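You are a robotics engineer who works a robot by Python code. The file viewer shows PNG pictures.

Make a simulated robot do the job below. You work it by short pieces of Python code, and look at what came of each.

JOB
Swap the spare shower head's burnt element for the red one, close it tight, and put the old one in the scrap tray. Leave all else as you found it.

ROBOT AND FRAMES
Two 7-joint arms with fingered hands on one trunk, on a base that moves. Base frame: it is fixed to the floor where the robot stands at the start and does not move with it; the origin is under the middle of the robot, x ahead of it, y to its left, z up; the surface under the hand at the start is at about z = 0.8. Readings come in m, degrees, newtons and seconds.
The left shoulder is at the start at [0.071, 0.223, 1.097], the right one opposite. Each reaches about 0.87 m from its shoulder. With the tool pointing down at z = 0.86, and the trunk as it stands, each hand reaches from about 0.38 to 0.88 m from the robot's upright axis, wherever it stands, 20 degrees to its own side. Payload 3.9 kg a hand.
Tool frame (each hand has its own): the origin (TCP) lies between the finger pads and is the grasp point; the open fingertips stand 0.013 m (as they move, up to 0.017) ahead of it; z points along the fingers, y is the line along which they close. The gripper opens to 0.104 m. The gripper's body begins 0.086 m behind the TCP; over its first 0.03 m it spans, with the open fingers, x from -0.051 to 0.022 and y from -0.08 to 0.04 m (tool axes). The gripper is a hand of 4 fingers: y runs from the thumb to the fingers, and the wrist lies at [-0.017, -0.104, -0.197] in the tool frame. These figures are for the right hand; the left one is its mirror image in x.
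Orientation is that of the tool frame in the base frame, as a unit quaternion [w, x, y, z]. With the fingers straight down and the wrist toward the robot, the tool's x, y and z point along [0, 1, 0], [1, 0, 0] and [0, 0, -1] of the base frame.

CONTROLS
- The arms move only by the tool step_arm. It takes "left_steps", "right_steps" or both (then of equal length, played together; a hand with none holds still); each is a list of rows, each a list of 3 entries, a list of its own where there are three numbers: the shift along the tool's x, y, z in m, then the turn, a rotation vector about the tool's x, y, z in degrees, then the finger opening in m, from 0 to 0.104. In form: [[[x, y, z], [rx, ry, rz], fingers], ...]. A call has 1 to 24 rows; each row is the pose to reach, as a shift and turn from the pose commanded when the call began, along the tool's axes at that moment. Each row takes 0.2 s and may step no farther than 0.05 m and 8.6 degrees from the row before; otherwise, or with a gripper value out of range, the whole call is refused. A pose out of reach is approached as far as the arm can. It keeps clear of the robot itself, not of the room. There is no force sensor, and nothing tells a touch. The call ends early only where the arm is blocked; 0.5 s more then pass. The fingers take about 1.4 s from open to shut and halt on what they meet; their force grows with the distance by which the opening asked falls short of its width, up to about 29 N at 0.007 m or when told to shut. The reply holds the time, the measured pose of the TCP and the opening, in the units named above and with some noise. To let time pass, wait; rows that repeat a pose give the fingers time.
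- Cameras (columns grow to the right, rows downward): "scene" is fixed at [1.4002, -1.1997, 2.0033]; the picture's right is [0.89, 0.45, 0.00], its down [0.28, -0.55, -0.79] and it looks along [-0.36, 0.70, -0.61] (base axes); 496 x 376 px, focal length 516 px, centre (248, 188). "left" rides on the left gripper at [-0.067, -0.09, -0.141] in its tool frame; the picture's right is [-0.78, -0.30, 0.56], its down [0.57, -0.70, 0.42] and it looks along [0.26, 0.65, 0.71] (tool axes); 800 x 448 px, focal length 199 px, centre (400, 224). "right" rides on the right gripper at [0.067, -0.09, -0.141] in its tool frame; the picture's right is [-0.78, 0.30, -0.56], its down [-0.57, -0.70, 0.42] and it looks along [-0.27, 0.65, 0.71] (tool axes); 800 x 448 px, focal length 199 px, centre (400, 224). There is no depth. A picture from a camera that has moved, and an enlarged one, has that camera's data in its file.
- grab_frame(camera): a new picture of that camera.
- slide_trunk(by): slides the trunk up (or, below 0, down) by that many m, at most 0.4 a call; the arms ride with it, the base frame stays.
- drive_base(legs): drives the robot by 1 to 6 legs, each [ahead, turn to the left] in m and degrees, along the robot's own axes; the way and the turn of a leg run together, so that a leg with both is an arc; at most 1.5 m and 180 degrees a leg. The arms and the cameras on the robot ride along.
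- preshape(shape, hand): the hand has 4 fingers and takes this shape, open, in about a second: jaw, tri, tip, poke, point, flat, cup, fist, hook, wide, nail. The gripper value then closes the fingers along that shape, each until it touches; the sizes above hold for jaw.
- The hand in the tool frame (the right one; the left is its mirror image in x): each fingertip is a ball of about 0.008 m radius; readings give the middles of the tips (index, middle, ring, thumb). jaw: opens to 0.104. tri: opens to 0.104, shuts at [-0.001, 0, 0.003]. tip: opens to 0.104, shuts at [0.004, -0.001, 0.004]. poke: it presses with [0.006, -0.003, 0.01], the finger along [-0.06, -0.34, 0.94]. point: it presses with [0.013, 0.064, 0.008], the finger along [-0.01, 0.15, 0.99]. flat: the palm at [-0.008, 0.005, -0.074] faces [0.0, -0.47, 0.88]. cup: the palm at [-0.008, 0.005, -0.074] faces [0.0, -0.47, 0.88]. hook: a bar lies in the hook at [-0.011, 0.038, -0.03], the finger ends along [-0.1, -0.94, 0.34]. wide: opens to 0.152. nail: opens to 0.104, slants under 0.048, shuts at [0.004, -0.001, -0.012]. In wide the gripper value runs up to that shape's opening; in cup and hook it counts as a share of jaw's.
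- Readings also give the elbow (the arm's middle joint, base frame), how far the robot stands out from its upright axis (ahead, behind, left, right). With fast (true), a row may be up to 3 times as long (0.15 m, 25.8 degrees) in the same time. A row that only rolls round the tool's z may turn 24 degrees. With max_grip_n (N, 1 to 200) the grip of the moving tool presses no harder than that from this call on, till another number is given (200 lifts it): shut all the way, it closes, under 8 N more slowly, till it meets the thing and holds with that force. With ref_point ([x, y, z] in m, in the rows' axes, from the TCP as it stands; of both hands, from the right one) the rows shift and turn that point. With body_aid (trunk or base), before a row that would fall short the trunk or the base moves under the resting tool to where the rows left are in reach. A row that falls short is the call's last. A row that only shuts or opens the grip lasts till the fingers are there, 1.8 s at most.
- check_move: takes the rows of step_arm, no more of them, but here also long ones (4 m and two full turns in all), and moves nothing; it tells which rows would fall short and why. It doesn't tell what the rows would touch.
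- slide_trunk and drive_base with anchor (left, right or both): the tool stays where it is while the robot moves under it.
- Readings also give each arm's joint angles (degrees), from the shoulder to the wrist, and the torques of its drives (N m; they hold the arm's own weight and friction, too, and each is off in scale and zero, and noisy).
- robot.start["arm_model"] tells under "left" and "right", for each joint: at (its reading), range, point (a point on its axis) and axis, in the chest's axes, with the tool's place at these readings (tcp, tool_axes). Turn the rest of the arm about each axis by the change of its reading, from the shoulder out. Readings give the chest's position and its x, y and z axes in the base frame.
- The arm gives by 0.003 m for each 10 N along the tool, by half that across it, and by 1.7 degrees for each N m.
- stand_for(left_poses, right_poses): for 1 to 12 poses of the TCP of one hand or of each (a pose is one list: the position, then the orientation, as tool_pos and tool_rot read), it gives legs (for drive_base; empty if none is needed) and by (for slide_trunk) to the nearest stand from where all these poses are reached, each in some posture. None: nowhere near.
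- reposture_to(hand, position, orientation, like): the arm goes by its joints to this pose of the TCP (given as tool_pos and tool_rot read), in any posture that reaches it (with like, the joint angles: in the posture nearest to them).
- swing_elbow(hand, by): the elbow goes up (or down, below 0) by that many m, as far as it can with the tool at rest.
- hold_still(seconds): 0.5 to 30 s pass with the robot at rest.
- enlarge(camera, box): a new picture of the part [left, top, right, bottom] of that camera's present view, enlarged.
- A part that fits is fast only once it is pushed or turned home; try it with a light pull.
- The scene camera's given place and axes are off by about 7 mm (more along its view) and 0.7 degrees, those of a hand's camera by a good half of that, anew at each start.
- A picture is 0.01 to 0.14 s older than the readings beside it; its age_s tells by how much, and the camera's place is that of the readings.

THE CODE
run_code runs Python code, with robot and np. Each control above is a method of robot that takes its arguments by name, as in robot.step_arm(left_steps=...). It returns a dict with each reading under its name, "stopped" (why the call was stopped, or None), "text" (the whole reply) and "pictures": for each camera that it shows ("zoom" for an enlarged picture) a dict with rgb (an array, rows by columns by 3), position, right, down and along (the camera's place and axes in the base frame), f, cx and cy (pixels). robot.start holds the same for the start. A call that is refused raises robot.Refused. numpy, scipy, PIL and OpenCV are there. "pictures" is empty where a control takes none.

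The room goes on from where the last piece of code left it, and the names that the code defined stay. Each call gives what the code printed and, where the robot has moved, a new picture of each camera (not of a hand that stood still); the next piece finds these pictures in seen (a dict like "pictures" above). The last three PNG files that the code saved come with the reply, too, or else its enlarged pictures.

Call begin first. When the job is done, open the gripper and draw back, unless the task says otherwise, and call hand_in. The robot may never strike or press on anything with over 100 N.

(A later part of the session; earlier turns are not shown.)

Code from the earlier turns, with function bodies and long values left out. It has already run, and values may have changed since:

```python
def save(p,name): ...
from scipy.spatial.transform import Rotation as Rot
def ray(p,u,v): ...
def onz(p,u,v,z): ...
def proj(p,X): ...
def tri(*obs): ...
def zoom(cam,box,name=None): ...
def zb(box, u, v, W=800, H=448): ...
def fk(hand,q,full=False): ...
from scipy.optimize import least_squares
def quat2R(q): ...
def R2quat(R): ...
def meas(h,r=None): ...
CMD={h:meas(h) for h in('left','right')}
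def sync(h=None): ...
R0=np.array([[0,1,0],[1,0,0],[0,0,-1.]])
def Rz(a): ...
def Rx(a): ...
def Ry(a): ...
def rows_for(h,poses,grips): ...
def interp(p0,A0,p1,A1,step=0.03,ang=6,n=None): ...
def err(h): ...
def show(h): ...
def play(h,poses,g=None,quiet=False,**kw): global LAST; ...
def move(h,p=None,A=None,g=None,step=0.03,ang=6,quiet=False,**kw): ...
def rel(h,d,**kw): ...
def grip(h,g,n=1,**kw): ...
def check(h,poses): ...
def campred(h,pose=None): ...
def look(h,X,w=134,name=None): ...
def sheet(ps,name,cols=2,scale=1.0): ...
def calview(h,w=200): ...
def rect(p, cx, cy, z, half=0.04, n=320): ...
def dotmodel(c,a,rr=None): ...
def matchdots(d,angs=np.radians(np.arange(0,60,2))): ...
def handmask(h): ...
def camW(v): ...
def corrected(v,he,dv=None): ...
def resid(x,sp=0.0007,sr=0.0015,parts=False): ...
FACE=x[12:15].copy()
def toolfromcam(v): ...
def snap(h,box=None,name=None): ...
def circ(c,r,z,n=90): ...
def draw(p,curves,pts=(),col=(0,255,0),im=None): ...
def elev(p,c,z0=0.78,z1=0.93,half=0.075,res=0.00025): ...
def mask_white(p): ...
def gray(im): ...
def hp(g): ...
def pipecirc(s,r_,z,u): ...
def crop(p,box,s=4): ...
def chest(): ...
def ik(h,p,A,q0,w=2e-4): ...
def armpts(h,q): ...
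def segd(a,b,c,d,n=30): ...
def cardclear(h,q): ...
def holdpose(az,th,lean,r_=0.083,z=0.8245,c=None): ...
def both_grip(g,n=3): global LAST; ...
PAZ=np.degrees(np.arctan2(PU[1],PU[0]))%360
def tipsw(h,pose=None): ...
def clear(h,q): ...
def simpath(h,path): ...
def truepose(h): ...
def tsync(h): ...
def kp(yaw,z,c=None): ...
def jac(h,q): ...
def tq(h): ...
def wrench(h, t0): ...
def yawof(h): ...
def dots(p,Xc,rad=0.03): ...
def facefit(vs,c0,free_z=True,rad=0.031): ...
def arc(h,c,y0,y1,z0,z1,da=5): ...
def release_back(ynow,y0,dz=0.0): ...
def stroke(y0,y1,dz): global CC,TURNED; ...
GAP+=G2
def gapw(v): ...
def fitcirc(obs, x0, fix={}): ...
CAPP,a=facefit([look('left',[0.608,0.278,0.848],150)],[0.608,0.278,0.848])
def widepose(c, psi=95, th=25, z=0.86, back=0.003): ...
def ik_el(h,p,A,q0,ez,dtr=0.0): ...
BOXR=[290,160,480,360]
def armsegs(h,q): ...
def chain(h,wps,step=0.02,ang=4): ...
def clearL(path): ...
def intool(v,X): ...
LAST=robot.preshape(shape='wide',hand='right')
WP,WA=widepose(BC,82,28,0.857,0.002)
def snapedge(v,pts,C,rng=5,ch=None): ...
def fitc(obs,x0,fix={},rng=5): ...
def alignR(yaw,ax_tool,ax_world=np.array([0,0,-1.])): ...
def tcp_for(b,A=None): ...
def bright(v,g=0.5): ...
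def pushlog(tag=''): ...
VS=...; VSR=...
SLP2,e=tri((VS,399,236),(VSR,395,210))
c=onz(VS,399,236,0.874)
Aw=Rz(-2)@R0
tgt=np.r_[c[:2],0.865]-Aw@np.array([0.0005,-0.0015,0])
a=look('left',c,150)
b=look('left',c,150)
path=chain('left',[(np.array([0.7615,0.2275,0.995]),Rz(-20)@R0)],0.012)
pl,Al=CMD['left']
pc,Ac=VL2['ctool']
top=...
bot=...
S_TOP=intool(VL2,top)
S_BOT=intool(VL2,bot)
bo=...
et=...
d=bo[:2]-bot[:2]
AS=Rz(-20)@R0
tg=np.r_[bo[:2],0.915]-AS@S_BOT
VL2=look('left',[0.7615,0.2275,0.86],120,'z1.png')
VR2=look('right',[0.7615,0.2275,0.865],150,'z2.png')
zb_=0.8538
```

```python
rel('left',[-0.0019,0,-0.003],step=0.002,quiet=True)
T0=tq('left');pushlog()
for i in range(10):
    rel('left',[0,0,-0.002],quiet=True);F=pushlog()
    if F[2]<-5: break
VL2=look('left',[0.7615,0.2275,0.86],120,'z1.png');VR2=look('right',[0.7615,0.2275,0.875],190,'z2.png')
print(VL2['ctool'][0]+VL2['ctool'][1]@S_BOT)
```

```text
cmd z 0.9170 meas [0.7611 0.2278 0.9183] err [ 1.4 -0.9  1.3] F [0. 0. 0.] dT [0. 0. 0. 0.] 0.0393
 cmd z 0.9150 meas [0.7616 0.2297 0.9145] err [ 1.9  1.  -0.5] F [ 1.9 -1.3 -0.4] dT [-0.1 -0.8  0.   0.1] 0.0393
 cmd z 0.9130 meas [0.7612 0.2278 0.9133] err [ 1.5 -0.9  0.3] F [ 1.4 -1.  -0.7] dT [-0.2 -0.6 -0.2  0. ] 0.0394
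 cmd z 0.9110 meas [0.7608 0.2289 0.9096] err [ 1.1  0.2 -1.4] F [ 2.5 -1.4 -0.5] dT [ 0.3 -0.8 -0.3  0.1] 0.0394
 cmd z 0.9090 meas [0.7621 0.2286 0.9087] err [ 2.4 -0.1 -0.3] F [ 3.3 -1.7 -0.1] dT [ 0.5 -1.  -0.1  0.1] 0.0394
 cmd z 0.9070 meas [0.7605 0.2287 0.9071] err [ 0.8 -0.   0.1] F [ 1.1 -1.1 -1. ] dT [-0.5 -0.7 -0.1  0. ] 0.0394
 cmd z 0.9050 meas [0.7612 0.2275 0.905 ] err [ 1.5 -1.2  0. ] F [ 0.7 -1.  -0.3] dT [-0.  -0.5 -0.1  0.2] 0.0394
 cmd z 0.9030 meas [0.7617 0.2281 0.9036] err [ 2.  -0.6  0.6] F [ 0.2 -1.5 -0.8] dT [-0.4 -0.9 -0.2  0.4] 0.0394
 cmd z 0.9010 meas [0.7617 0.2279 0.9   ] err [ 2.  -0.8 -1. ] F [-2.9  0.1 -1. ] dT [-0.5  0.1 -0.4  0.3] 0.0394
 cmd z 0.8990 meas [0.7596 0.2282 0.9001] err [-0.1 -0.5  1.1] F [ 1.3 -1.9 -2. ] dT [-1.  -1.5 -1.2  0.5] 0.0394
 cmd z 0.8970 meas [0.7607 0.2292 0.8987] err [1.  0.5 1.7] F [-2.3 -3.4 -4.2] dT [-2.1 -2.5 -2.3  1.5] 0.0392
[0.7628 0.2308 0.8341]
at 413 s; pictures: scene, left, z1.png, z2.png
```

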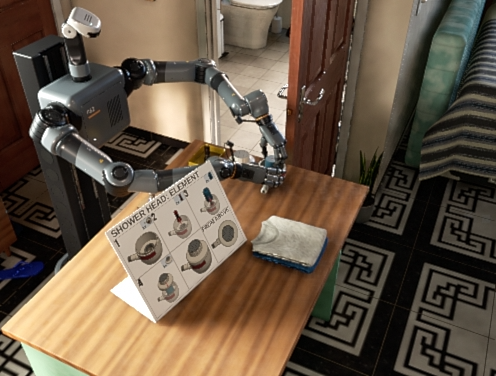

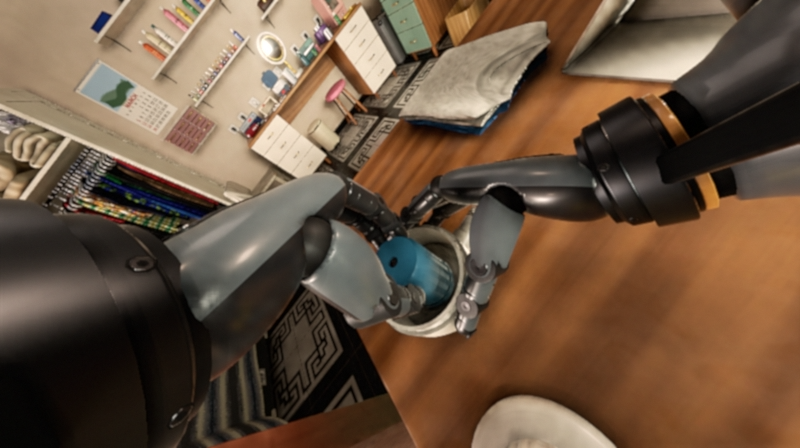

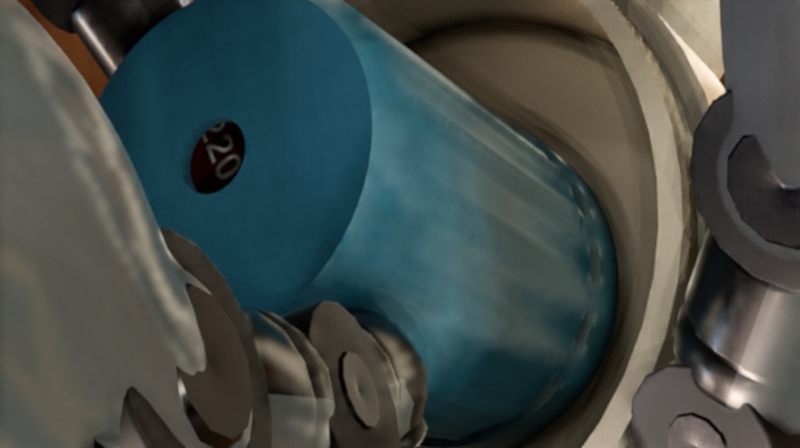

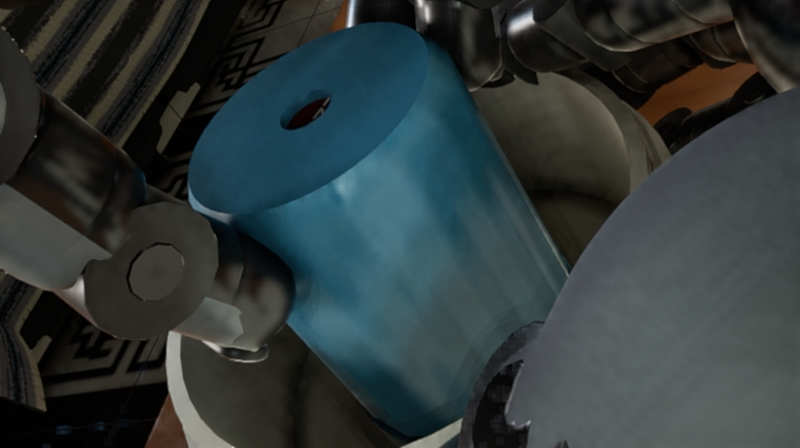

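```python
for i in range(7):
    rel('left',[0,0,-0.0015],quiet=True);F=pushlog()
    if F[2]<-13: break
ims=[snap('right',BOXR)]
zc=CMD['left'][0][2]
rel('left',[0,0,0.899-zc],step=0.002,quiet=True);pushlog('neutral')
for i in range(5):
    rel('left',[0,0,0.0012],quiet=True);F=pushlog('pull')
    if F[2]>4: break
ims.append(snap('right',BOXR))
sheet(ims,'z1.png')
```

```text
cmd z 0.8955 meas [0.7606 0.2291 0.8987] err [0.9 0.4 3.2] F [-1.2 -3.6 -5. ] dT [-2.6 -2.9 -2.5  1.4] 0.0392
 cmd z 0.8940 meas [0.7609 0.2291 0.8985] err [1.2 0.4 4.5] F [ 2.4 -4.3 -8. ] dT [-3.7 -3.6 -3.7  0.8] 0.0392
 cmd z 0.8925 meas [0.7611 0.2289 0.8982] err [1.4 0.2 5.7] F [ 2.2 -4.5 -9.5] dT [-4.2 -3.7 -4.4  0.7] 0.0395
 cmd z 0.8910 meas [0.7613 0.2292 0.8991] err [1.6 0.5 8.1] F [  3.3  -4.2 -12.3] dT [-5.6 -4.2 -5.8  0.4] 0.0395
 cmd z 0.8895 meas [0.7611 0.229  0.899 ] err [1.4 0.3 9.5] F [ -0.5  -4.3 -14.2] dT [-7.  -4.7 -6.6  1.1] 0.0395
neutral cmd z 0.8990 meas [0.7609 0.2295 0.8995] err [1.2 0.8 0.5] F [-3.5 -2.7 -1.5] dT [-1.  -2.  -0.8  1.7] 0.0397
pull cmd z 0.9002 meas [0.7608 0.2295 0.8996] err [ 1.1  0.8 -0.6] F [-3.9 -2.3  0.6] dT [ 0.1 -1.5 -0.1  1.8] 0.0397
pull cmd z 0.9014 meas [0.7611 0.2296 0.8998] err [ 1.4  0.9 -1.6] F [ 1.2 -3.6  1.8] dT [ 1.4 -1.9  0.4  1.4] 0.0397
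pull cmd z 0.9026 meas [0.761  0.2296 0.8999] err [ 1.3  0.9 -2.7] F [-2.8 -2.6  3.5] dT [ 1.9 -1.1  1.   1.8] 0.0397
pull cmd z 0.9038 meas [0.7607 0.2282 0.8997] err [ 1.  -0.5 -4.1] F [-2.4 -3.2  5.1] dT [ 2.6 -1.3  1.7  2.1] 0.0397
at 420 s; pictures: scene, z1.png
```

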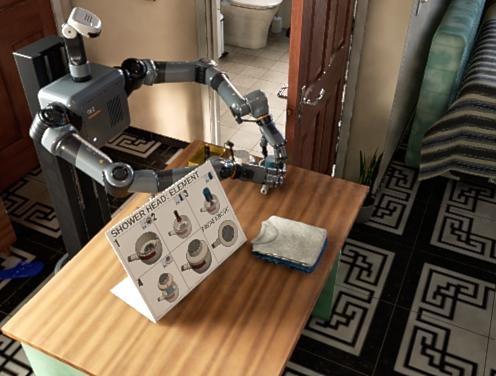

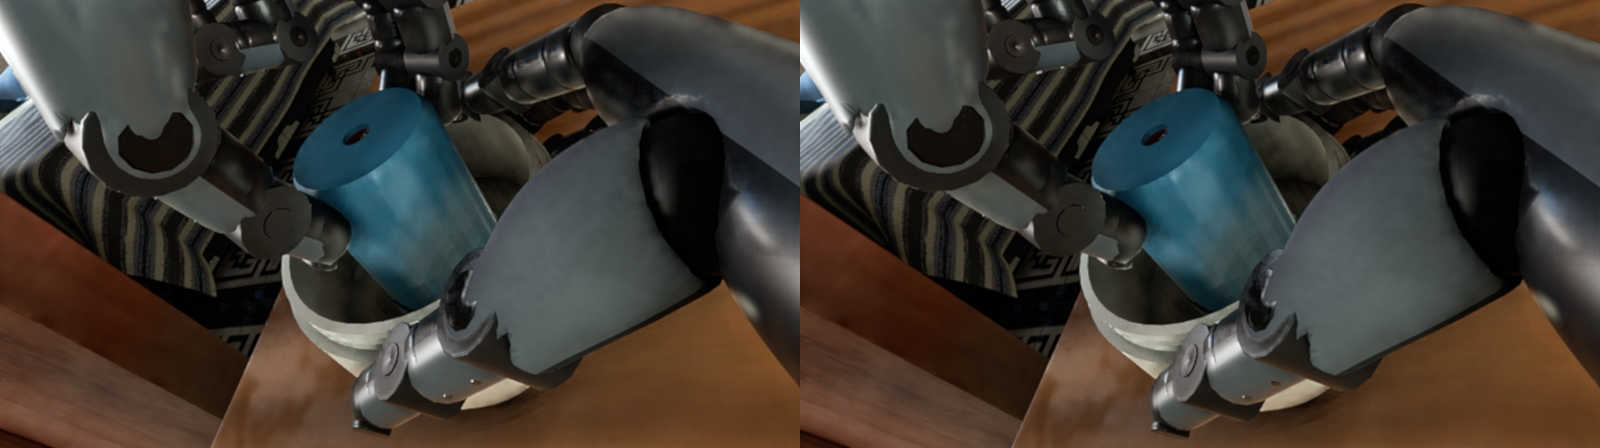

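```python
rel('left',[0,0,-0.012],step=0.002,quiet=True);pushlog('press')
rel('left',[0,0,0.007],step=0.002,quiet=True);pushlog('ease')
play('left',[CMD['left']]*6,[0.04,0.044,0.048,0.053,0.058,0.064])
rel('left',[0,0,0.04],step=0.008)
tsync('left');move('left',[0.745,0.27,1.0],Rz(-20)@R0,step=0.015)
play('right',[CMD['right']]*6,[0.099,0.104,0.11,0.117,0.125,0.135])
tsync('right')
pre=WP-WA[:,2]*0.09+[-0.005,0,-0.002]
path=interp(*CMD['right'],pre,WA,0.012,4);w=simpath('right',path)
if min(w.values())>0.04:
    play('right',path)
    LAST=robot.preshape(shape='tri',hand='right');grip('right',0.044,3);tsync('right')
VL2=look('left',[0.762,0.21,0.86],200,'z1.png');VR2=look('right',[0.762,0.21,0.87],240,'z2.png')
```

```text
press cmd z 0.8918 meas [0.7615 0.2294 0.8988] err [1.8 0.7 7. ] F [-0.4 -3.5 -9.6] dT [-4.8 -3.5 -4.8  1. ] 0.0397
ease cmd z 0.8988 meas [0.7606 0.2291 0.8995] err [0.9 0.4 0.7] F [-0.9 -4.  -1.1] dT [-0.4 -2.6 -0.5  1.8] 0.0397
left pos [0.76   0.2282 0.8988] err mm [ 0.3 -0.5  0. ] deg [ 0.   0.2 -0. ] grip 0.0618 q [56.9, 64.4, -53.1, 96.3, 67.3, -57.5, 25.5] t 426.0
left pos [0.7605 0.228  0.9381] err mm [ 0.8 -0.7 -0.7] deg [ 0.  0. -0.] grip 0.0618 q [59.9, 65.4, -51.0, 96.5, 70.4, -61.6, 24.6] t 427.7
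left pos [0.7454 0.271  0.9996] err mm [ 0.4  1.  -0.4] deg [-0.1  0.1 -0. ] grip 0.0618 q [63.3, 73.5, -47.8, 97.7, 80.3, -65.5, 19.3] t 429.4
right pos [0.7566 0.2213 0.8583] err mm [-0.6 -1.2  1.3] deg [ 0.4 -0.1  0.1] grip 0.1357 q [64.3, 15.5, -60.0, 57.4, -139.7, 18.9, -83.4] t 433.1
right min clearance {'card': 0.073, 'door': 0.179, 'elems': 0.085} ik err 0.000 end q [  61.   32.  -59.   77. -134.   24.  -84.]
right pos [0.741  0.1434 0.8964] err mm [-0.1 -0.4 -0.9] deg [ 0.2  0.1 -0.1] grip 0.1359 q [60.8, 32.2, -58.3, 77.3, -134.9, 24.5, -83.4] t 435.2
right pos [0.7401 0.1445 0.8969] err mm [-1.   0.7 -0.4] deg [ 0.2  0.2 -0. ] grip 0.0441 q [60.9, 32.1, -58.3, 77.2, -134.8, 24.4, -83.4] t 437.9
at 438 s; pictures: scene, right, left, z1.png, z2.png
```

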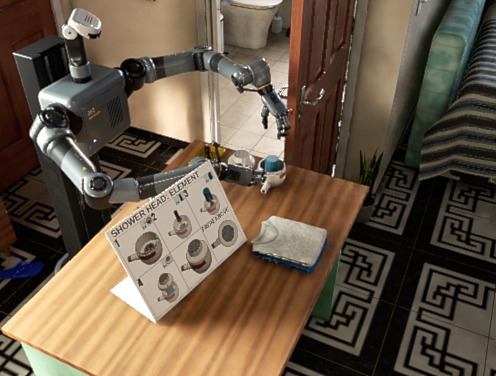

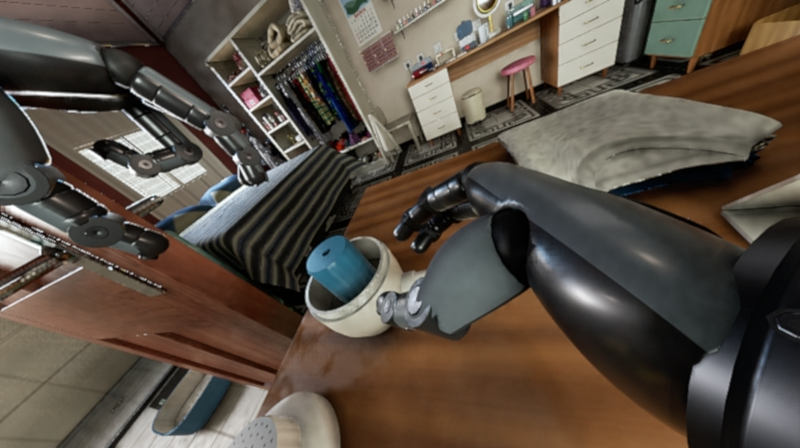

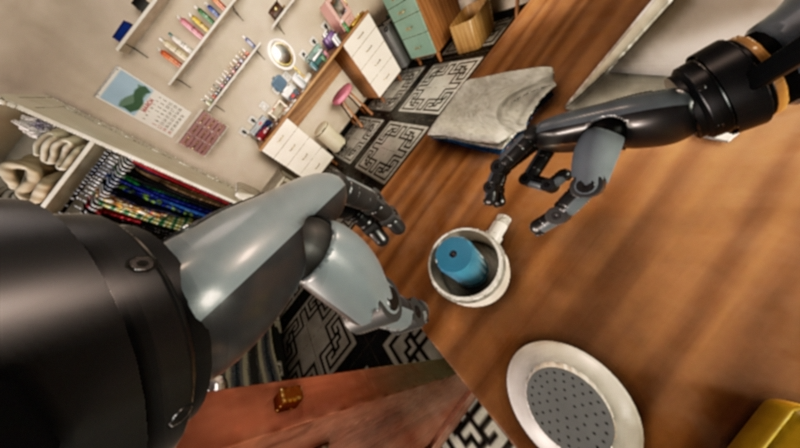

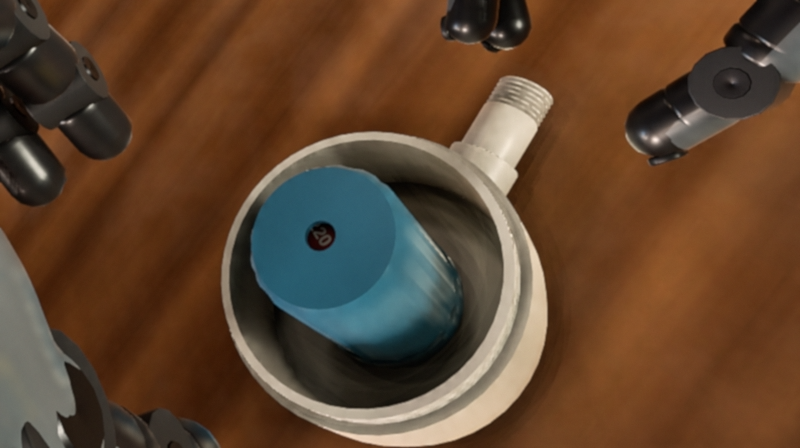

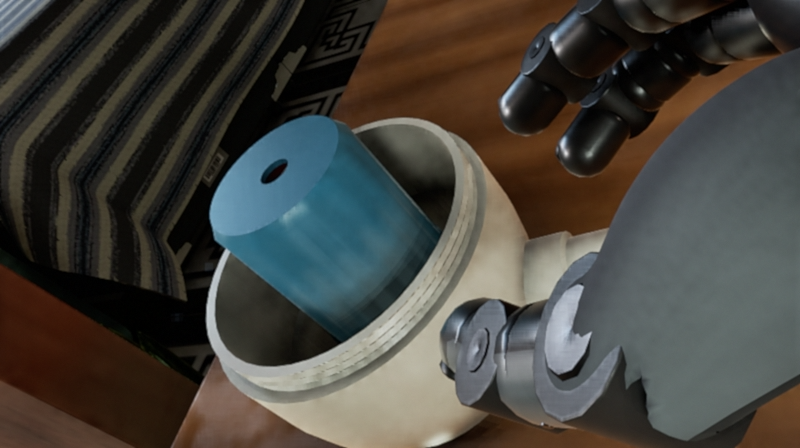

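```python
SL,e=tri((VL2,320,236),(VR2,274,171));print('sleeve top',SL,e)
cl=onz(VL2,320,236,0.9078)
e1=onz(VL2,500,77,0.824);e2=onz(VL2,553,101,0.824);pe=(e1+e2)/2;print(pe,np.linalg.norm(e1-e2),np.linalg.norm((pe-cl)[:2]))
PAZ2=np.degrees(np.arctan2(pe[1]-cl[1],pe[0]-cl[0]))%360;print('pipe az',PAZ2,'was',PAZ)
BC=np.r_[(SL[:2]+cl[:2])/2,0.877]
HP,HA=holdpose(PAZ2,20,12,0.083,0.8258,BC)
path=chain('right',[(HP+[-0.005,-0.005,0.035],HA)],0.012,4);w=simpath('right',path+interp(*path[-1],HP,HA,0.01));print(check('right',path+[(HP,HA)]))
```

```text
sleeve top [0.7632 0.233  0.9062] [0.0007 0.0007]
[0.7789 0.1342 0.824 ] 0.02264185100773016 0.09984617483877249
pipe az 279.13675018489073 was 275.3207461042246
right min clearance {'card': 0.042, 'door': 0.227, 'elems': 0.124} ik err 0.000 end q [  78.   20.  -75.   54. -125.   34. -119.]
every row is in reach
right fingertips at the last pose, as now bent (base frame): [[0.803, 0.166, 0.831], [0.807, 0.148, 0.824], [0.768, 0.103, 0.863], [0.746, 0.148, 0.816]]
at 438 s; pictures: scene
```

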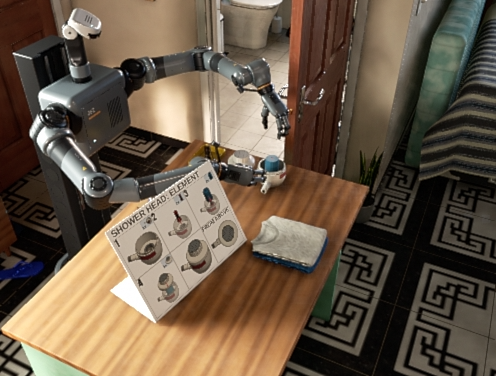

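```python
LAST=robot.swing_elbow(hand='right',by=-0.03);print(LAST['right_elbow']);tsync('right')
HA=holdpose(PAZ2-2,20,12)[1]
path=chain('right',[(HP+[-0.005,-0.005,0.03],HA)],0.012,4);w=simpath('right',path+interp(*path[-1],HP,HA,0.01))
if min(w.values())>0.045:
    ok=play('right',path[:6]);print(clear('right',LAST['right_joint angles']))
    if ok and min(simpath('right',path[6:]).values())>0.042:
        play('right',path[6:]);print(clear('right',LAST['right_joint angles']))
        tsync('right');move('right',HP+[0,0,0.012],HA,step=0.007)
        tsync('right');print(CMD['right'][0]-HP)
        move('right',HP,HA,step=0.005)
        pt,At=truepose('right');print(pt-HP,tipsw('right',(pt,At)))
        look('left',HP+[0,0.02,0.02],180,'z1.png');
```

```text
[0.4117, -0.2988, 0.9815]
right min clearance {'card': 0.052, 'door': 0.229, 'elems': 0.11} ik err 0.000 end q [  73.   18.  -66.   56. -135.   39. -119.]
right pos [0.7553 0.1461 0.8767] err mm [-0.7  1.   0.4] deg [-0.3  0.1 -0. ] grip 0.0441 q [65.0, 26.8, -57.4, 70.0, -132.7, 35.7, -106.4] t 440.5
{'card': 0.058, 'door': 0.238, 'elems': 0.133}
right min clearance {'card': 0.052, 'door': 0.233, 'elems': 0.136} ik err 0.000 end q [  74.   21.  -64.   61. -134.   43. -119.]
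right pos [0.7698 0.1482 0.8553] err mm [-1.5  2.2 -0.5] deg [-0.3 -0.1  0.1] grip 0.0441 q [74.2, 21.2, -64.6, 60.9, -133.9, 42.8, -118.1] t 442.2
{'card': 0.053, 'door': 0.23, 'elems': 0.142}
right pos [0.7753 0.1501 0.8379] err mm [-1.  -0.9  0.1] deg [0.1 0.2 0.1] grip 0.0441 q [73.4, 19.1, -65.0, 56.7, -133.5, 40.0, -119.7] t 443.1
[ 0.0002 -0.0014  0.0125]
right pos [0.7764 0.1513 0.8259] err mm [0.1 0.3 0.1] deg [ 0.4 -0.3  0.2] grip 0.0441 q [72.5, 18.4, -65.7, 56.0, -135.1, 38.4, -118.5] t 444.2
[ 0.001  -0.0005 -0.0006] [[0.8044 0.1634 0.8307]
 [0.8091 0.1461 0.8244]
 [0.7677 0.1019 0.8632]
 [0.7479 0.1474 0.8165]]
at 444 s; pictures: scene, right, z1.png
```

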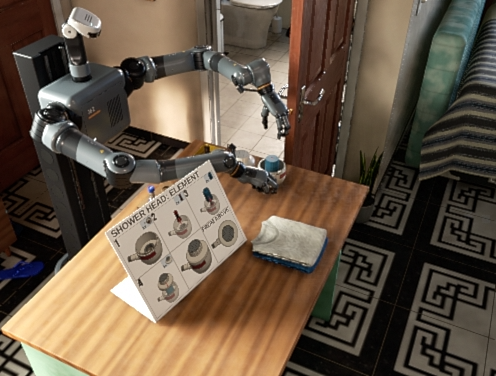

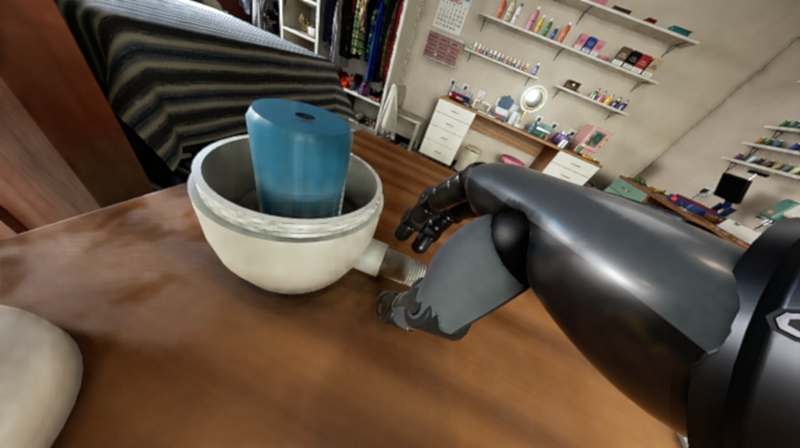

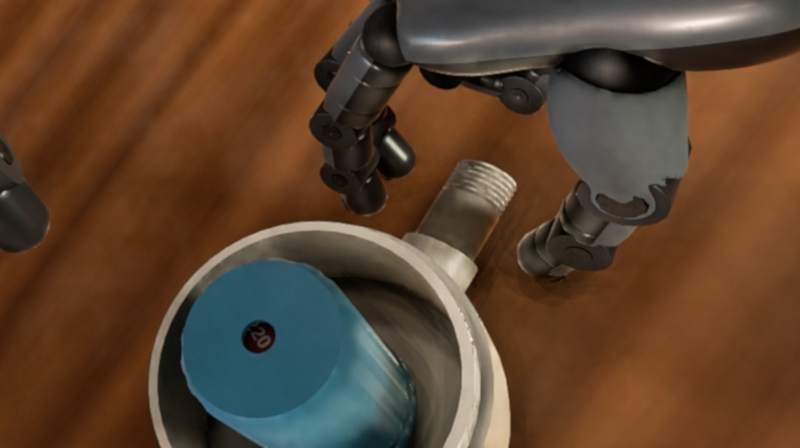

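```python
rel('right',[0,0,0.0007],quiet=True)
grip('right',0.0,2,max_grip_n=200);print(LAST['right_fingertips'])
if LAST['right_grip_width']>0.010:
    d=np.r_[FACE[:2]-BC[:2],0];print(d)
    p0,A0=CMD['right'];cen=np.r_[BC[:2],p0[2]]
    move('right',cen+d+Rz(-2)@(p0-cen),Rz(-2)@A0,step=0.002)
    print(clear('right',LAST['right_joint angles']))
VL2=look('left',[0.758,0.21,0.86],200,'z1.png');VR2=snap('right',[150,80,430,300],'z2.png')
tsync('left')
path=chain('left',[([0.63,0.28,0.98],Rz(-15)@R0),(np.r_[CAPP[:2],0.88],Rz(-15)@R0)],0.02);w=clearL(path)
if w>0.04:
    play('left',path,0.086);tsync('left')
    v=look('left',CAPP,150);CAPP,a=facefit([v],CAPP,False);print(intool(v,CAPP))
```

```text
right pos [0.7767 0.1513 0.8248] err mm [ 0.4  0.3 -1.7] deg [ 0.4 -0.3  0.2] grip 0.0158 q [72.6, 18.3, -65.7, 55.7, -135.0, 38.3, -118.7] t 446.4
[[0.0081, 0.0135, 0.0038], [-0.0115, 0.0106, 0.0028], [-0.0304, -0.0068, -0.0562], [0.0003, -0.0201, 0.0015]]
[-0.0047 -0.0101  0.    ]
right pos [0.7687 0.1402 0.825 ] err mm [-0.1 -0.2 -1.5] deg [ 0.4 -0.5 -0.1] grip 0.0121 q [71.8, 21.0, -66.1, 61.4, -139.3, 41.3, -112.2] t 448.2
{'card': 0.069, 'door': 0.24, 'elems': 0.127}
left clr 0.081 ik 0.0 [ 38.  98. -51. 131.  62. -43.  46.]
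left pos [0.6067 0.2789 0.88  ] err mm [-1.6 -0.9  0. ] deg [-0.3 -0.   0. ] grip 0.0856 q [35.4, 97.7, -47.7, 131.0, 61.9, -43.8, 45.4] t 451.7
face [0.6071 0.2787 0.8486] ang 4.4 n [59] med 0.34
[-0.0011  0.0006  0.0317]
at 452 s; pictures: scene, right, left, z1.png, z2.png
```

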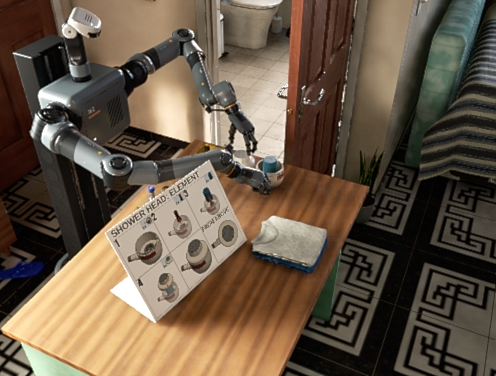

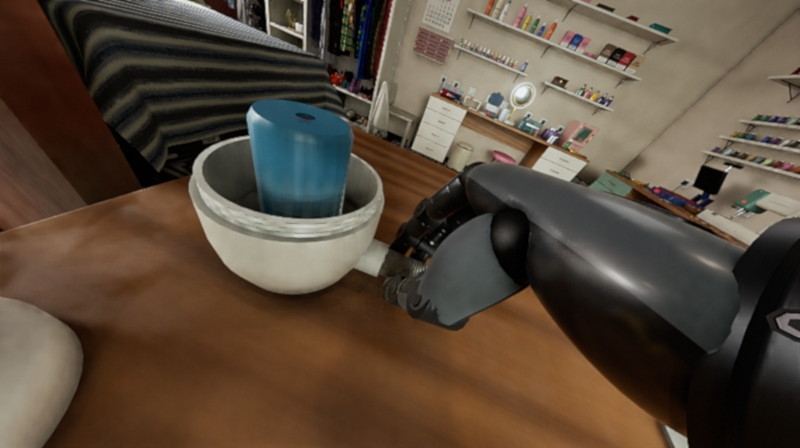

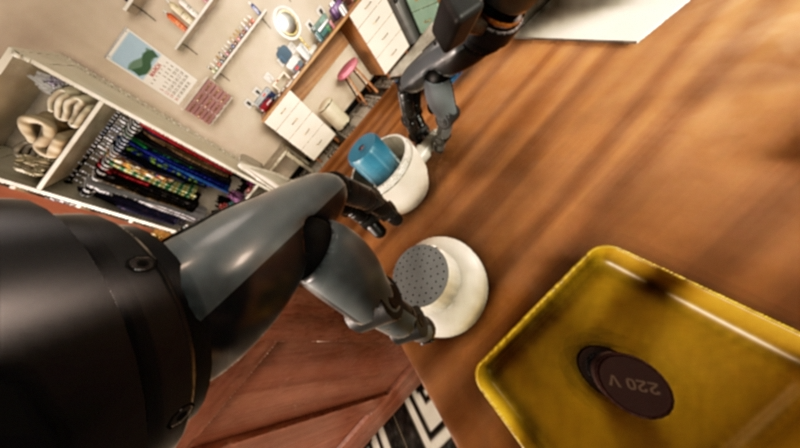

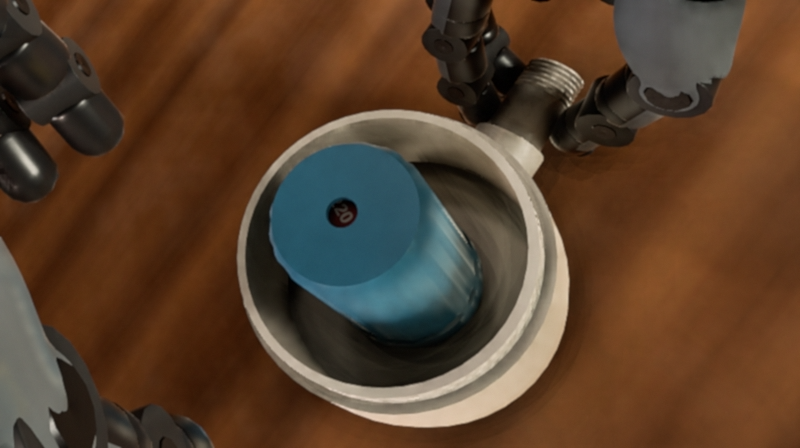

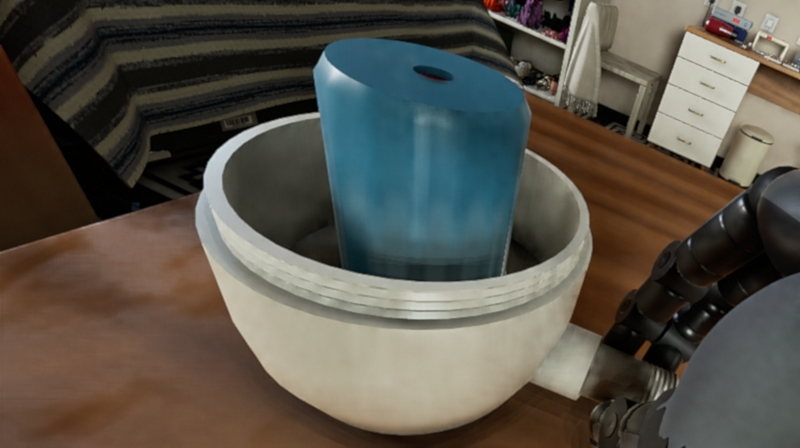

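```python
SL,e=tri((VL2,342,212),(VR2,433,73));print('sleeve top',SL,e);BC=np.r_[SL[:2],0.877]
RREF=VR2
CMD['left']=v['ctool'];Aw=Rz(-15)@R0
tgt=np.r_[CAPP[:2],0.841]-Aw@np.array([0,-0.001,0])
move('left',tgt,Aw,step=0.007)
play('left',[CMD['left']]*5,[0.078,0.072,0.067,0.063,0.058],max_grip_n=200)
grip('left',0.0,2)
rel('left',[0,0,0.02],step=0.004)
v=look('left',CMD['left'][0]+[0,0,0.007],150);c,a=facefit([v],CMD['left'][0]+[0,0,0.0075]);print(intool(v,c))
tsync('left')
path=chain('left',[(np.r_[CAPP[:2],0.985],Aw),(np.r_[BC[:2],0.985],Rz(0)@R0)],0.014);w=clearL(path)
if w>0.04:
    play('left',path);tsync('left')
    move('left',np.r_[BC[:2],0.945],R0,step=0.007)
    v=look('left',CMD['left'][0]+[0,0,0.007],150);c,a=facefit([v],CMD['left'][0]+[0,0,0.0075]);print(intool(v,c))
    VR2=snap('right',[110,30,450,300],'z1.png');VL2=look('left',BC+[0,0,0.02],170,'z2.png')
```

```text
sleeve top [0.7593 0.2231 0.907 ] [0.001 0.001]
left pos [0.6083 0.2785 0.8425] err mm [0.3 0.1 1.5] deg [ 0.4 -0.1  0.1] grip 0.0856 q [32.1, 93.2, -50.1, 128.8, 53.3, -42.8, 47.8] t 453.2
left pos [0.6087 0.2786 0.8423] err mm [0.7 0.2 1.3] deg [ 0.3 -0.2  0.1] grip 0.0588 q [32.1, 93.1, -50.2, 128.8, 53.2, -42.7, 47.9] t 455.3
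left pos [0.6086 0.2787 0.8423] err mm [0.6 0.3 1.3] deg [ 0.3 -0.2  0.1] grip 0.0525 q [32.0, 93.1, -50.2, 128.8, 53.2, -42.7, 47.9] t 456.2
left pos [0.608  0.2791 0.8628] err mm [-0.   0.7  1.8] deg [ 0.3 -0.2  0.1] grip 0.0523 q [33.5, 95.2, -48.7, 130.1, 57.0, -43.7, 46.9] t 457.8
face [0.6112 0.2764 0.8677] ang 5.4 n [47] med 0.19
[-0.0012  0.0027 -0.0059]
left clr 0.129 ik 0.0 [ 65.  65. -53. 100.  61. -73.  50.]
left pos [0.7602 0.2229 0.984 ] err mm [ 0.9 -0.2 -1. ] deg [ 0.2  0.2 -0.2] grip 0.0523 q [64.4, 63.7, -51.3, 99.4, 60.1, -74.0, 49.1] t 462.5
left pos [0.7584 0.2217 0.9466] err mm [-0.9 -1.4  1.6] deg [-0.3 -0.2 -0.2] grip 0.0523 q [61.8, 64.4, -54.1, 100.5, 57.7, -69.5, 51.2] t 464.0
face [0.7612 0.2219 0.952 ] ang 20.1 n [48] med 0.51
[-0.0011  0.0029 -0.0057]
at 464 s; pictures: scene, left, z1.png, z2.png
```

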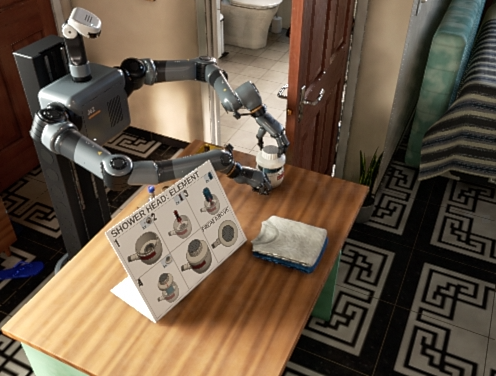

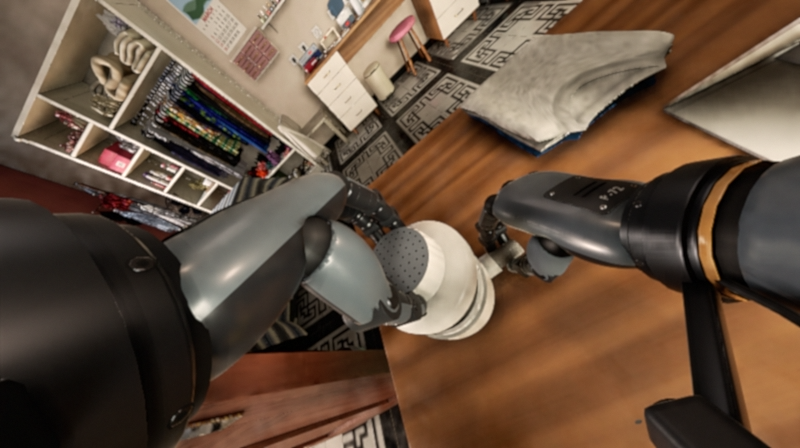

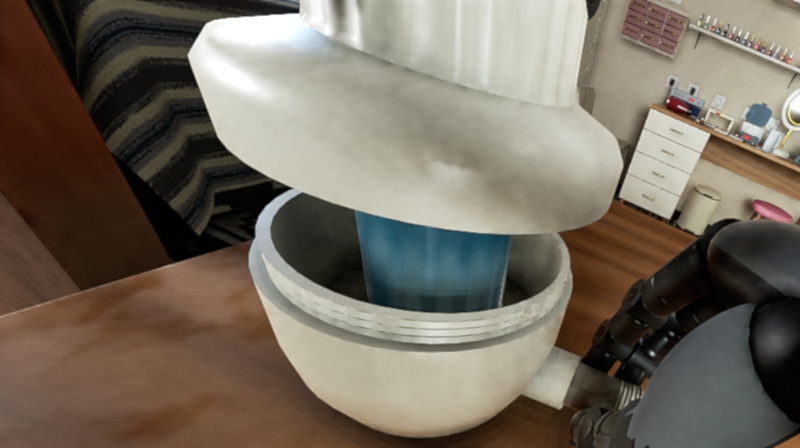

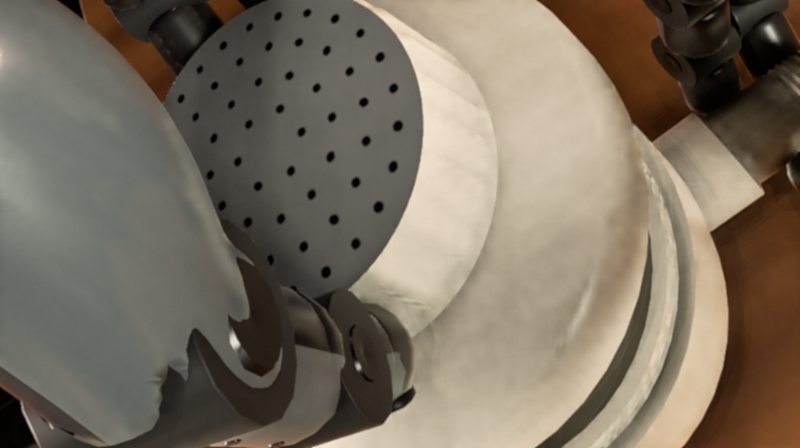

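```python
def face6(v,c0,rad=0.031):
    d=dots(v,np.array(c0),rad);idx,uv,a,cc,s=matchdots(d,np.radians(np.arange(0,60,3)))
    def f(x):
        M=np.c_[dotmodel([0,0],x[3]),np.zeros(60)]@Rot.from_rotvec([x[4],x[5],0]).as_matrix().T+x[:3]
        return (proj(v,M[idx])-uv).ravel()
    s=least_squares(f,np.r_[c0,a,0,0],x_scale=0.001,loss='soft_l1',f_scale=0.3)
    n=Rot.from_rotvec([s.x[4],s.x[5],0]).apply([0,0,1])
    print('face6',s.x[:3],'ang',(np.degrees(s.x[3])%60).round(1),'tilt deg',np.degrees(n[:2]).round(2),'n',len(idx),'med',np.median(abs(s.fun)).round(2))
    return s.x[:3],np.degrees(s.x[3])%60,n
c,a,n=face6(v,c)
pc,Ac=v['ctool'];print('tool tilt',np.degrees(-Ac[:2,2]).round(2))
K_FACE=Ac.T@(c-pc);K_AX=Ac.T@(-n);K_BOT=K_FACE+K_AX*0.0482;print(K_FACE,K_AX,K_BOT)
print('skirt centre',pc+Ac@K_BOT)
sk=fitc([(VR2,[(222,143),(260,172),(330,200),(420,224),(520,234),(580,228),(605,215)])],[0.761,0.222,0.904,0.0538],{3:0.0538},rng=4)
rim=fitc([(VR2,[(256,235),(270,203),(285,193),(566,245),(560,282),(500,305),(420,312),(330,297),(275,268)]),(VL2,[(650,200),(663,260),(655,320),(625,385),(590,430)])],[0.759,0.223,0.877,0.0495],rng=4)
rimR=fitc([(VR2,[(256,235),(270,203),(285,193),(566,245),(560,282),(500,305),(420,312),(330,297),(275,268)])],rim,{2:0.877},rng=4)
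shR=fitc([(VR2,[(250,262),(270,302),(330,338),(420,352),(490,346),(545,322),(570,290)])],rim,{2:0.8665},rng=4)
```

```text
face6 [0.7609 0.2218 0.9523] ang 19.9 tilt deg [-0.12  1.06] n 48 med 0.11
tool tilt [-0.08  0.23]
[-0.0012  0.0027 -0.0059] [-0.0145  0.0008  0.9999] [-0.0019  0.0027  0.0423]
skirt centre [0.761  0.2209 0.9041]
circle [0.7604 0.2214 0.9057 0.0538] rms 0.86
circle [0.7608 0.2254 0.8747 0.0507] rms 4.15
circle [0.7563 0.2232 0.877  0.0482] rms 2.7
circle [0.7583 0.2234 0.8665 0.0534] rms 0.5
at 464 s; pictures: none, as the robot has not moved
```

```python
AK=alignR(0,K_AX);CMD['left']=(pc,Ac)
bodyc=np.array([0.7585,0.2233])
move('left',np.r_[bodyc,0.882]-AK@K_BOT,AK,step=0.005)
VR2=snap('right',[130,50,450,300],'z1.png');v=look('left',CMD['left'][0]+[0,0,0.007],150)
c,a,n=face6(v,CMD['left'][0]+AK@K_FACE);print('skirt',c-n*0.0482)
```

```text
left pos [0.7566 0.2246 0.9246] err mm [ 0.8 -0.   0.3] deg [0.1 0.  0.2] grip 0.0523 q [60.0, 63.9, -55.3, 101.0, 54.8, -68.7, 52.6] t 465.3
face6 [0.7608 0.2221 0.931 ] ang 20.5 tilt deg [0.1  0.05] n 48 med 0.12
skirt [0.7607 0.222  0.8828]
at 465 s; pictures: scene, left, z1.png
```

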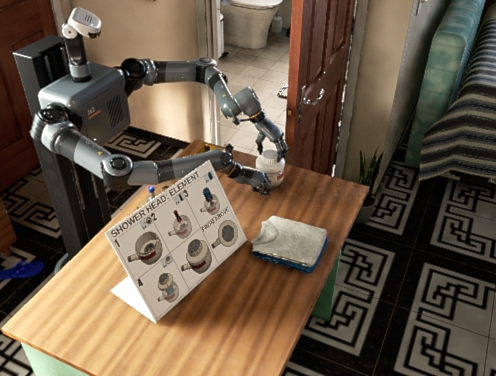

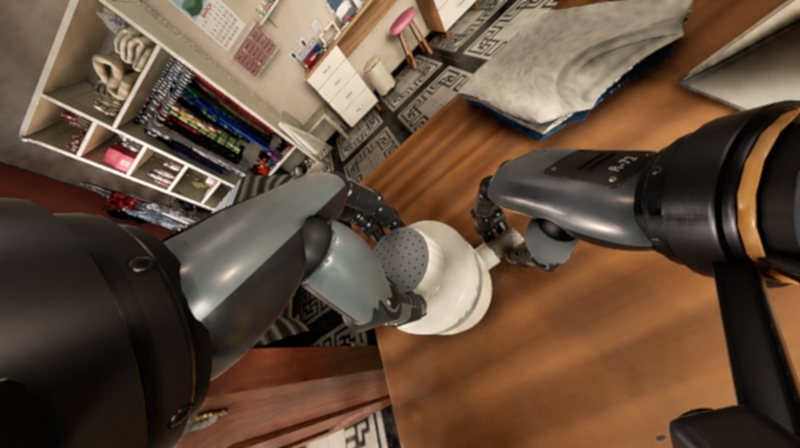

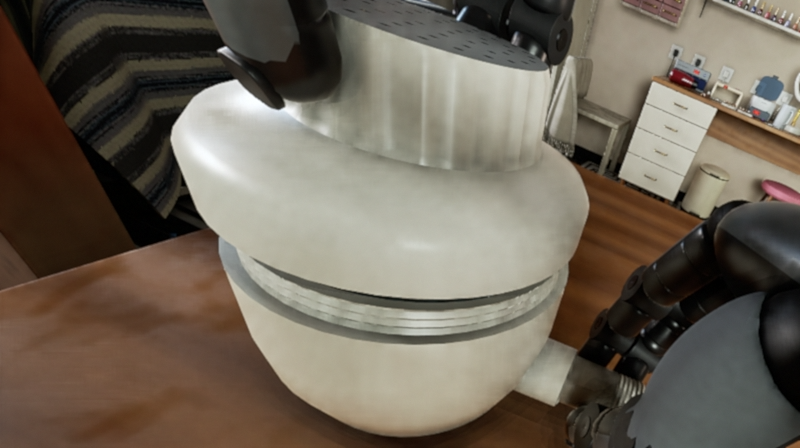

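```python
sk=fitc([(VR2,[(215,230),(260,258),(320,283),(400,298),(480,296),(530,285),(560,268)])],[0.76,0.222,0.883,0.0538],{3:0.0538},rng=4)
sh=fitc([(VR2,[(220,250),(240,290),(300,326),(400,343),(480,338),(530,318),(560,285)])],[0.7585,0.2233,0.8665,0.0534],{3:0.0534},rng=4)
print((sk-sh)*1000)
sk2=fitc([(VR2,[(215,230),(260,258),(320,283),(400,298),(480,296),(530,285),(560,268)])],[0.76,0.222,0.883,0.0538],{2:0.8828,3:0.0538},rng=4)
sh2=fitc([(VR2,[(220,250),(240,290),(300,326),(400,343),(480,338),(530,318),(560,285)])],[0.7585,0.2233,0.8665,0.0534],{2:0.8665,3:0.0534},rng=4)
print((sk2-sh2)*1000)
```

```text
circle [0.7584 0.2243 0.8823 0.0538] rms 0.32
circle [0.7583 0.2236 0.8663 0.0534] rms 0.19
[ 0.1559  0.6668 16.0186  0.4   ]
circle [0.7581 0.2239 0.8828 0.0538] rms 0.38
circle [0.7582 0.2235 0.8665 0.0534] rms 0.23
[-0.0904  0.4255 16.3     0.4   ]
at 465 s; pictures: none, as the robot has not moved
```

```python
rel('left',[0,-0.0004,-0.002],quiet=True);T0=tq('left');pushlog()
for i in range(7):
    rel('left',[0,0,-0.002],quiet=True);F=pushlog()
    if F[2]<-4: break
VR2=snap('right',[170,60,430,300]);sheet([VR2,GAP[-2]],'z1.png')
v=look('left',CMD['left'][0]+[0,0,0.007],150);c,a,n=face6(v,meas('left')[0]+AK@K_FACE)
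```

```text
cmd z 0.9223 meas [0.7572 0.2254 0.9212] err [ 1.4  1.2 -1.1] F [0. 0. 0.] dT [0. 0. 0. 0.] 0.0523
 cmd z 0.9203 meas [0.7556 0.2235 0.9194] err [-0.2 -0.7 -0.9] F [0.2 0.3 0.2] dT [ 0.2  0.1  0.  -0. ] 0.0523
 cmd z 0.9183 meas [0.7558 0.2238 0.9185] err [-0.  -0.4  0.2] F [2.1 0.  0.3] dT [ 0.2 -0.   0.2 -0.3] 0.0523
 cmd z 0.9163 meas [0.7565 0.2244 0.9146] err [ 0.7  0.2 -1.7] F [-2.5  2.3  1.4] dT [ 0.4  1.3  0.6 -0.2] 0.0524
 cmd z 0.9143 meas [0.7562 0.224  0.9143] err [ 0.4 -0.2 -0. ] F [-0.   1.2 -2.1] dT [-1.3  0.3 -1.  -0.5] 0.0524
 cmd z 0.9123 meas [0.756  0.2241 0.9141] err [ 0.2 -0.1  1.8] F [ 1.8  1.5 -5.6] dT [-3.2 -0.  -2.7 -1.2] 0.0524
face6 [0.7583 0.2237 0.92  ] ang 20.6 tilt deg [-0.25  0.32] n 48 med 0.13
at 468 s; pictures: scene, left, z1.png
```

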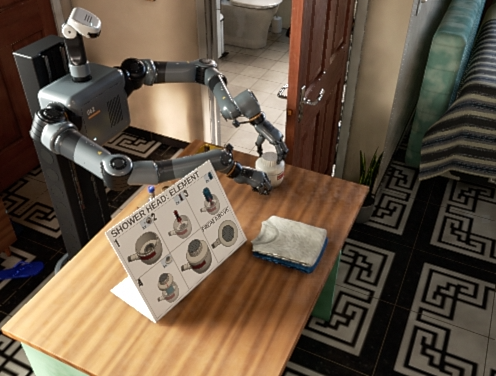

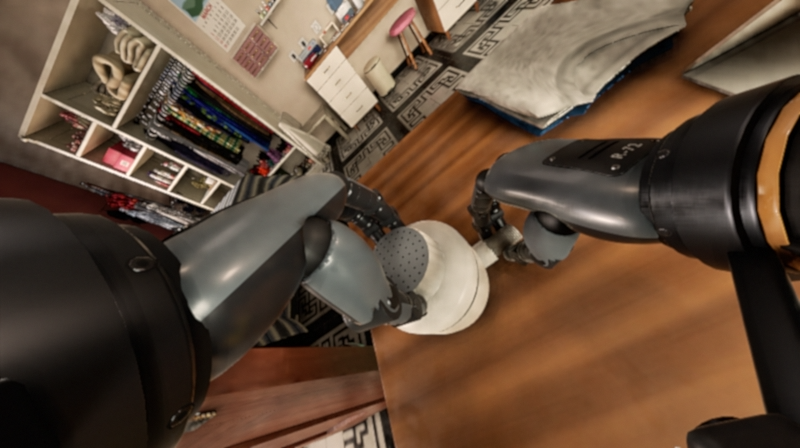

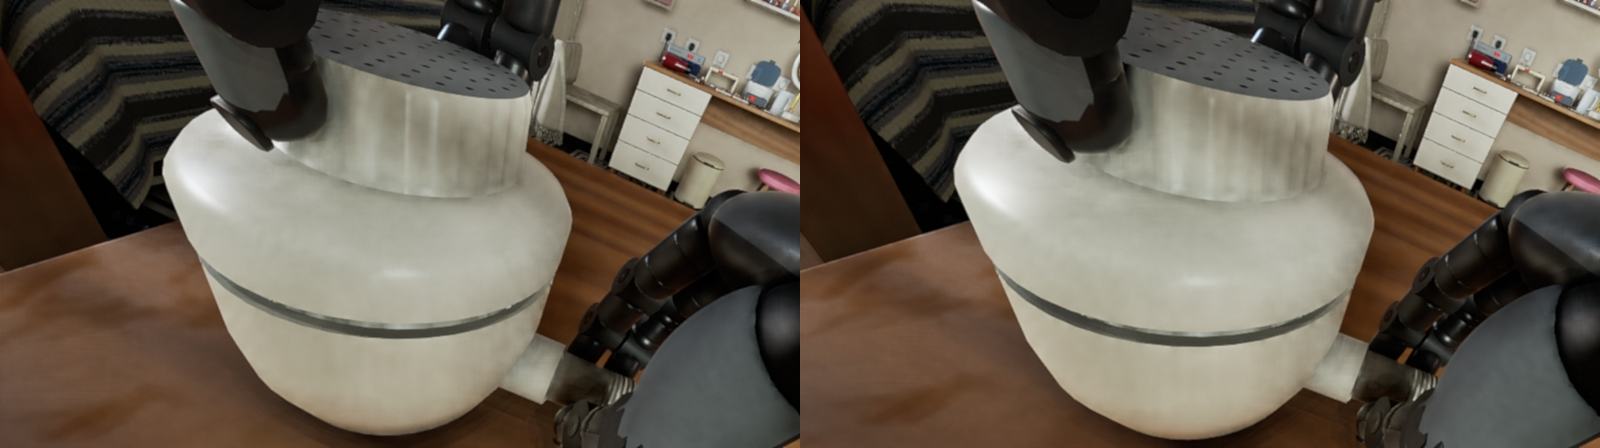

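```python
CC=np.array([0.7583,0.2236,0.9207]);IN=0.
def cw(da,dz,cen=None,stepdeg=5):
    global IN
    p0,A0=CMD['left'];cen=p0 if cen is None else np.r_[cen[:2],p0[2]];n=int(np.ceil(abs(da)/stepdeg))
    ok=play('left',[(cen+Rz(-da*k/n)@(p0-cen)+[0,0,dz*k/n],Rz(-da*k/n)@A0) for k in range(1,n+1)],quiet=True);IN+=da
    return ok
def report():
    global CC
    c,a,n=face6(look('left',CC,150),CC)
    if np.linalg.norm(c-CC)<0.005: CC=np.r_[0.5*(c[:2]+CC[:2]),max(0.9148,0.9208-IN/360*0.003)]
    v=snap('right',[170,60,430,300])
    print('   in',IN,'exp ang',round((20.6-IN)%60,1),'yaw %.1f'%yawof('left'),tq('left')[4:],tq('right')[4:],'grips',LAST['left_grip_width'],LAST['right_grip_width'],'gap',gapw(v))
    return v
def regrip(ynow,y0=0):
    grip('left',0.084,3,quiet=True)
    tsync('left');z=CC[2]-0.0075
    play('left',arc('left',CC,ynow,y0,z+0.002,z,8),quiet=True)
    tsync('left');d=np.r_[CC[:2],z]-CMD['left'][0]
    if np.linalg.norm(d)>0.002: move('left',CMD['left'][0]+0.7*d,quiet=True)
    grip('left',0.0,2,quiet=True)
G3=[]
ok=cw(55,-0.0005,CC);G3.append(report())
for i in range(2):
    if not ok: break
    regrip(-55);ok=cw(55,-0.002,CC);G3.append(report())
sheet(G3,'z1.png')
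```

```text
face6 [0.7585 0.2237 0.9203] ang 25.9 tilt deg [0.06 0.77] n 42 med 0.12
   in 55.0 exp ang 25.6 yaw -54.5 [-0.82  0.28 -0.05] [ 0.03 -0.56 -0.09] grips 0.0515 0.0116 gap (np.int64(333), 9.6)
face6 [0.7584 0.2234 0.9203] ang 30.8 tilt deg [0.08 0.57] n 42 med 0.11
   in 110.0 exp ang 30.6 yaw -55.3 [-0.55  0.48 -0.01] [ 0.27 -0.91 -0.05] grips 0.0528 0.0115 gap (np.int64(332), 9.2)
face6 [0.7571 0.2224 0.9196] ang 37.3 tilt deg [-0.29  0.36] n 39 med 0.15
   in 165.0 exp ang 35.6 yaw -55.0 [-0.28  0.31 -0.06] [ 0.22 -0.9  -0.03] grips 0.0546 0.0112 gap (np.int64(337), 10.0)
at 487 s; pictures: scene, left, z1.png
```

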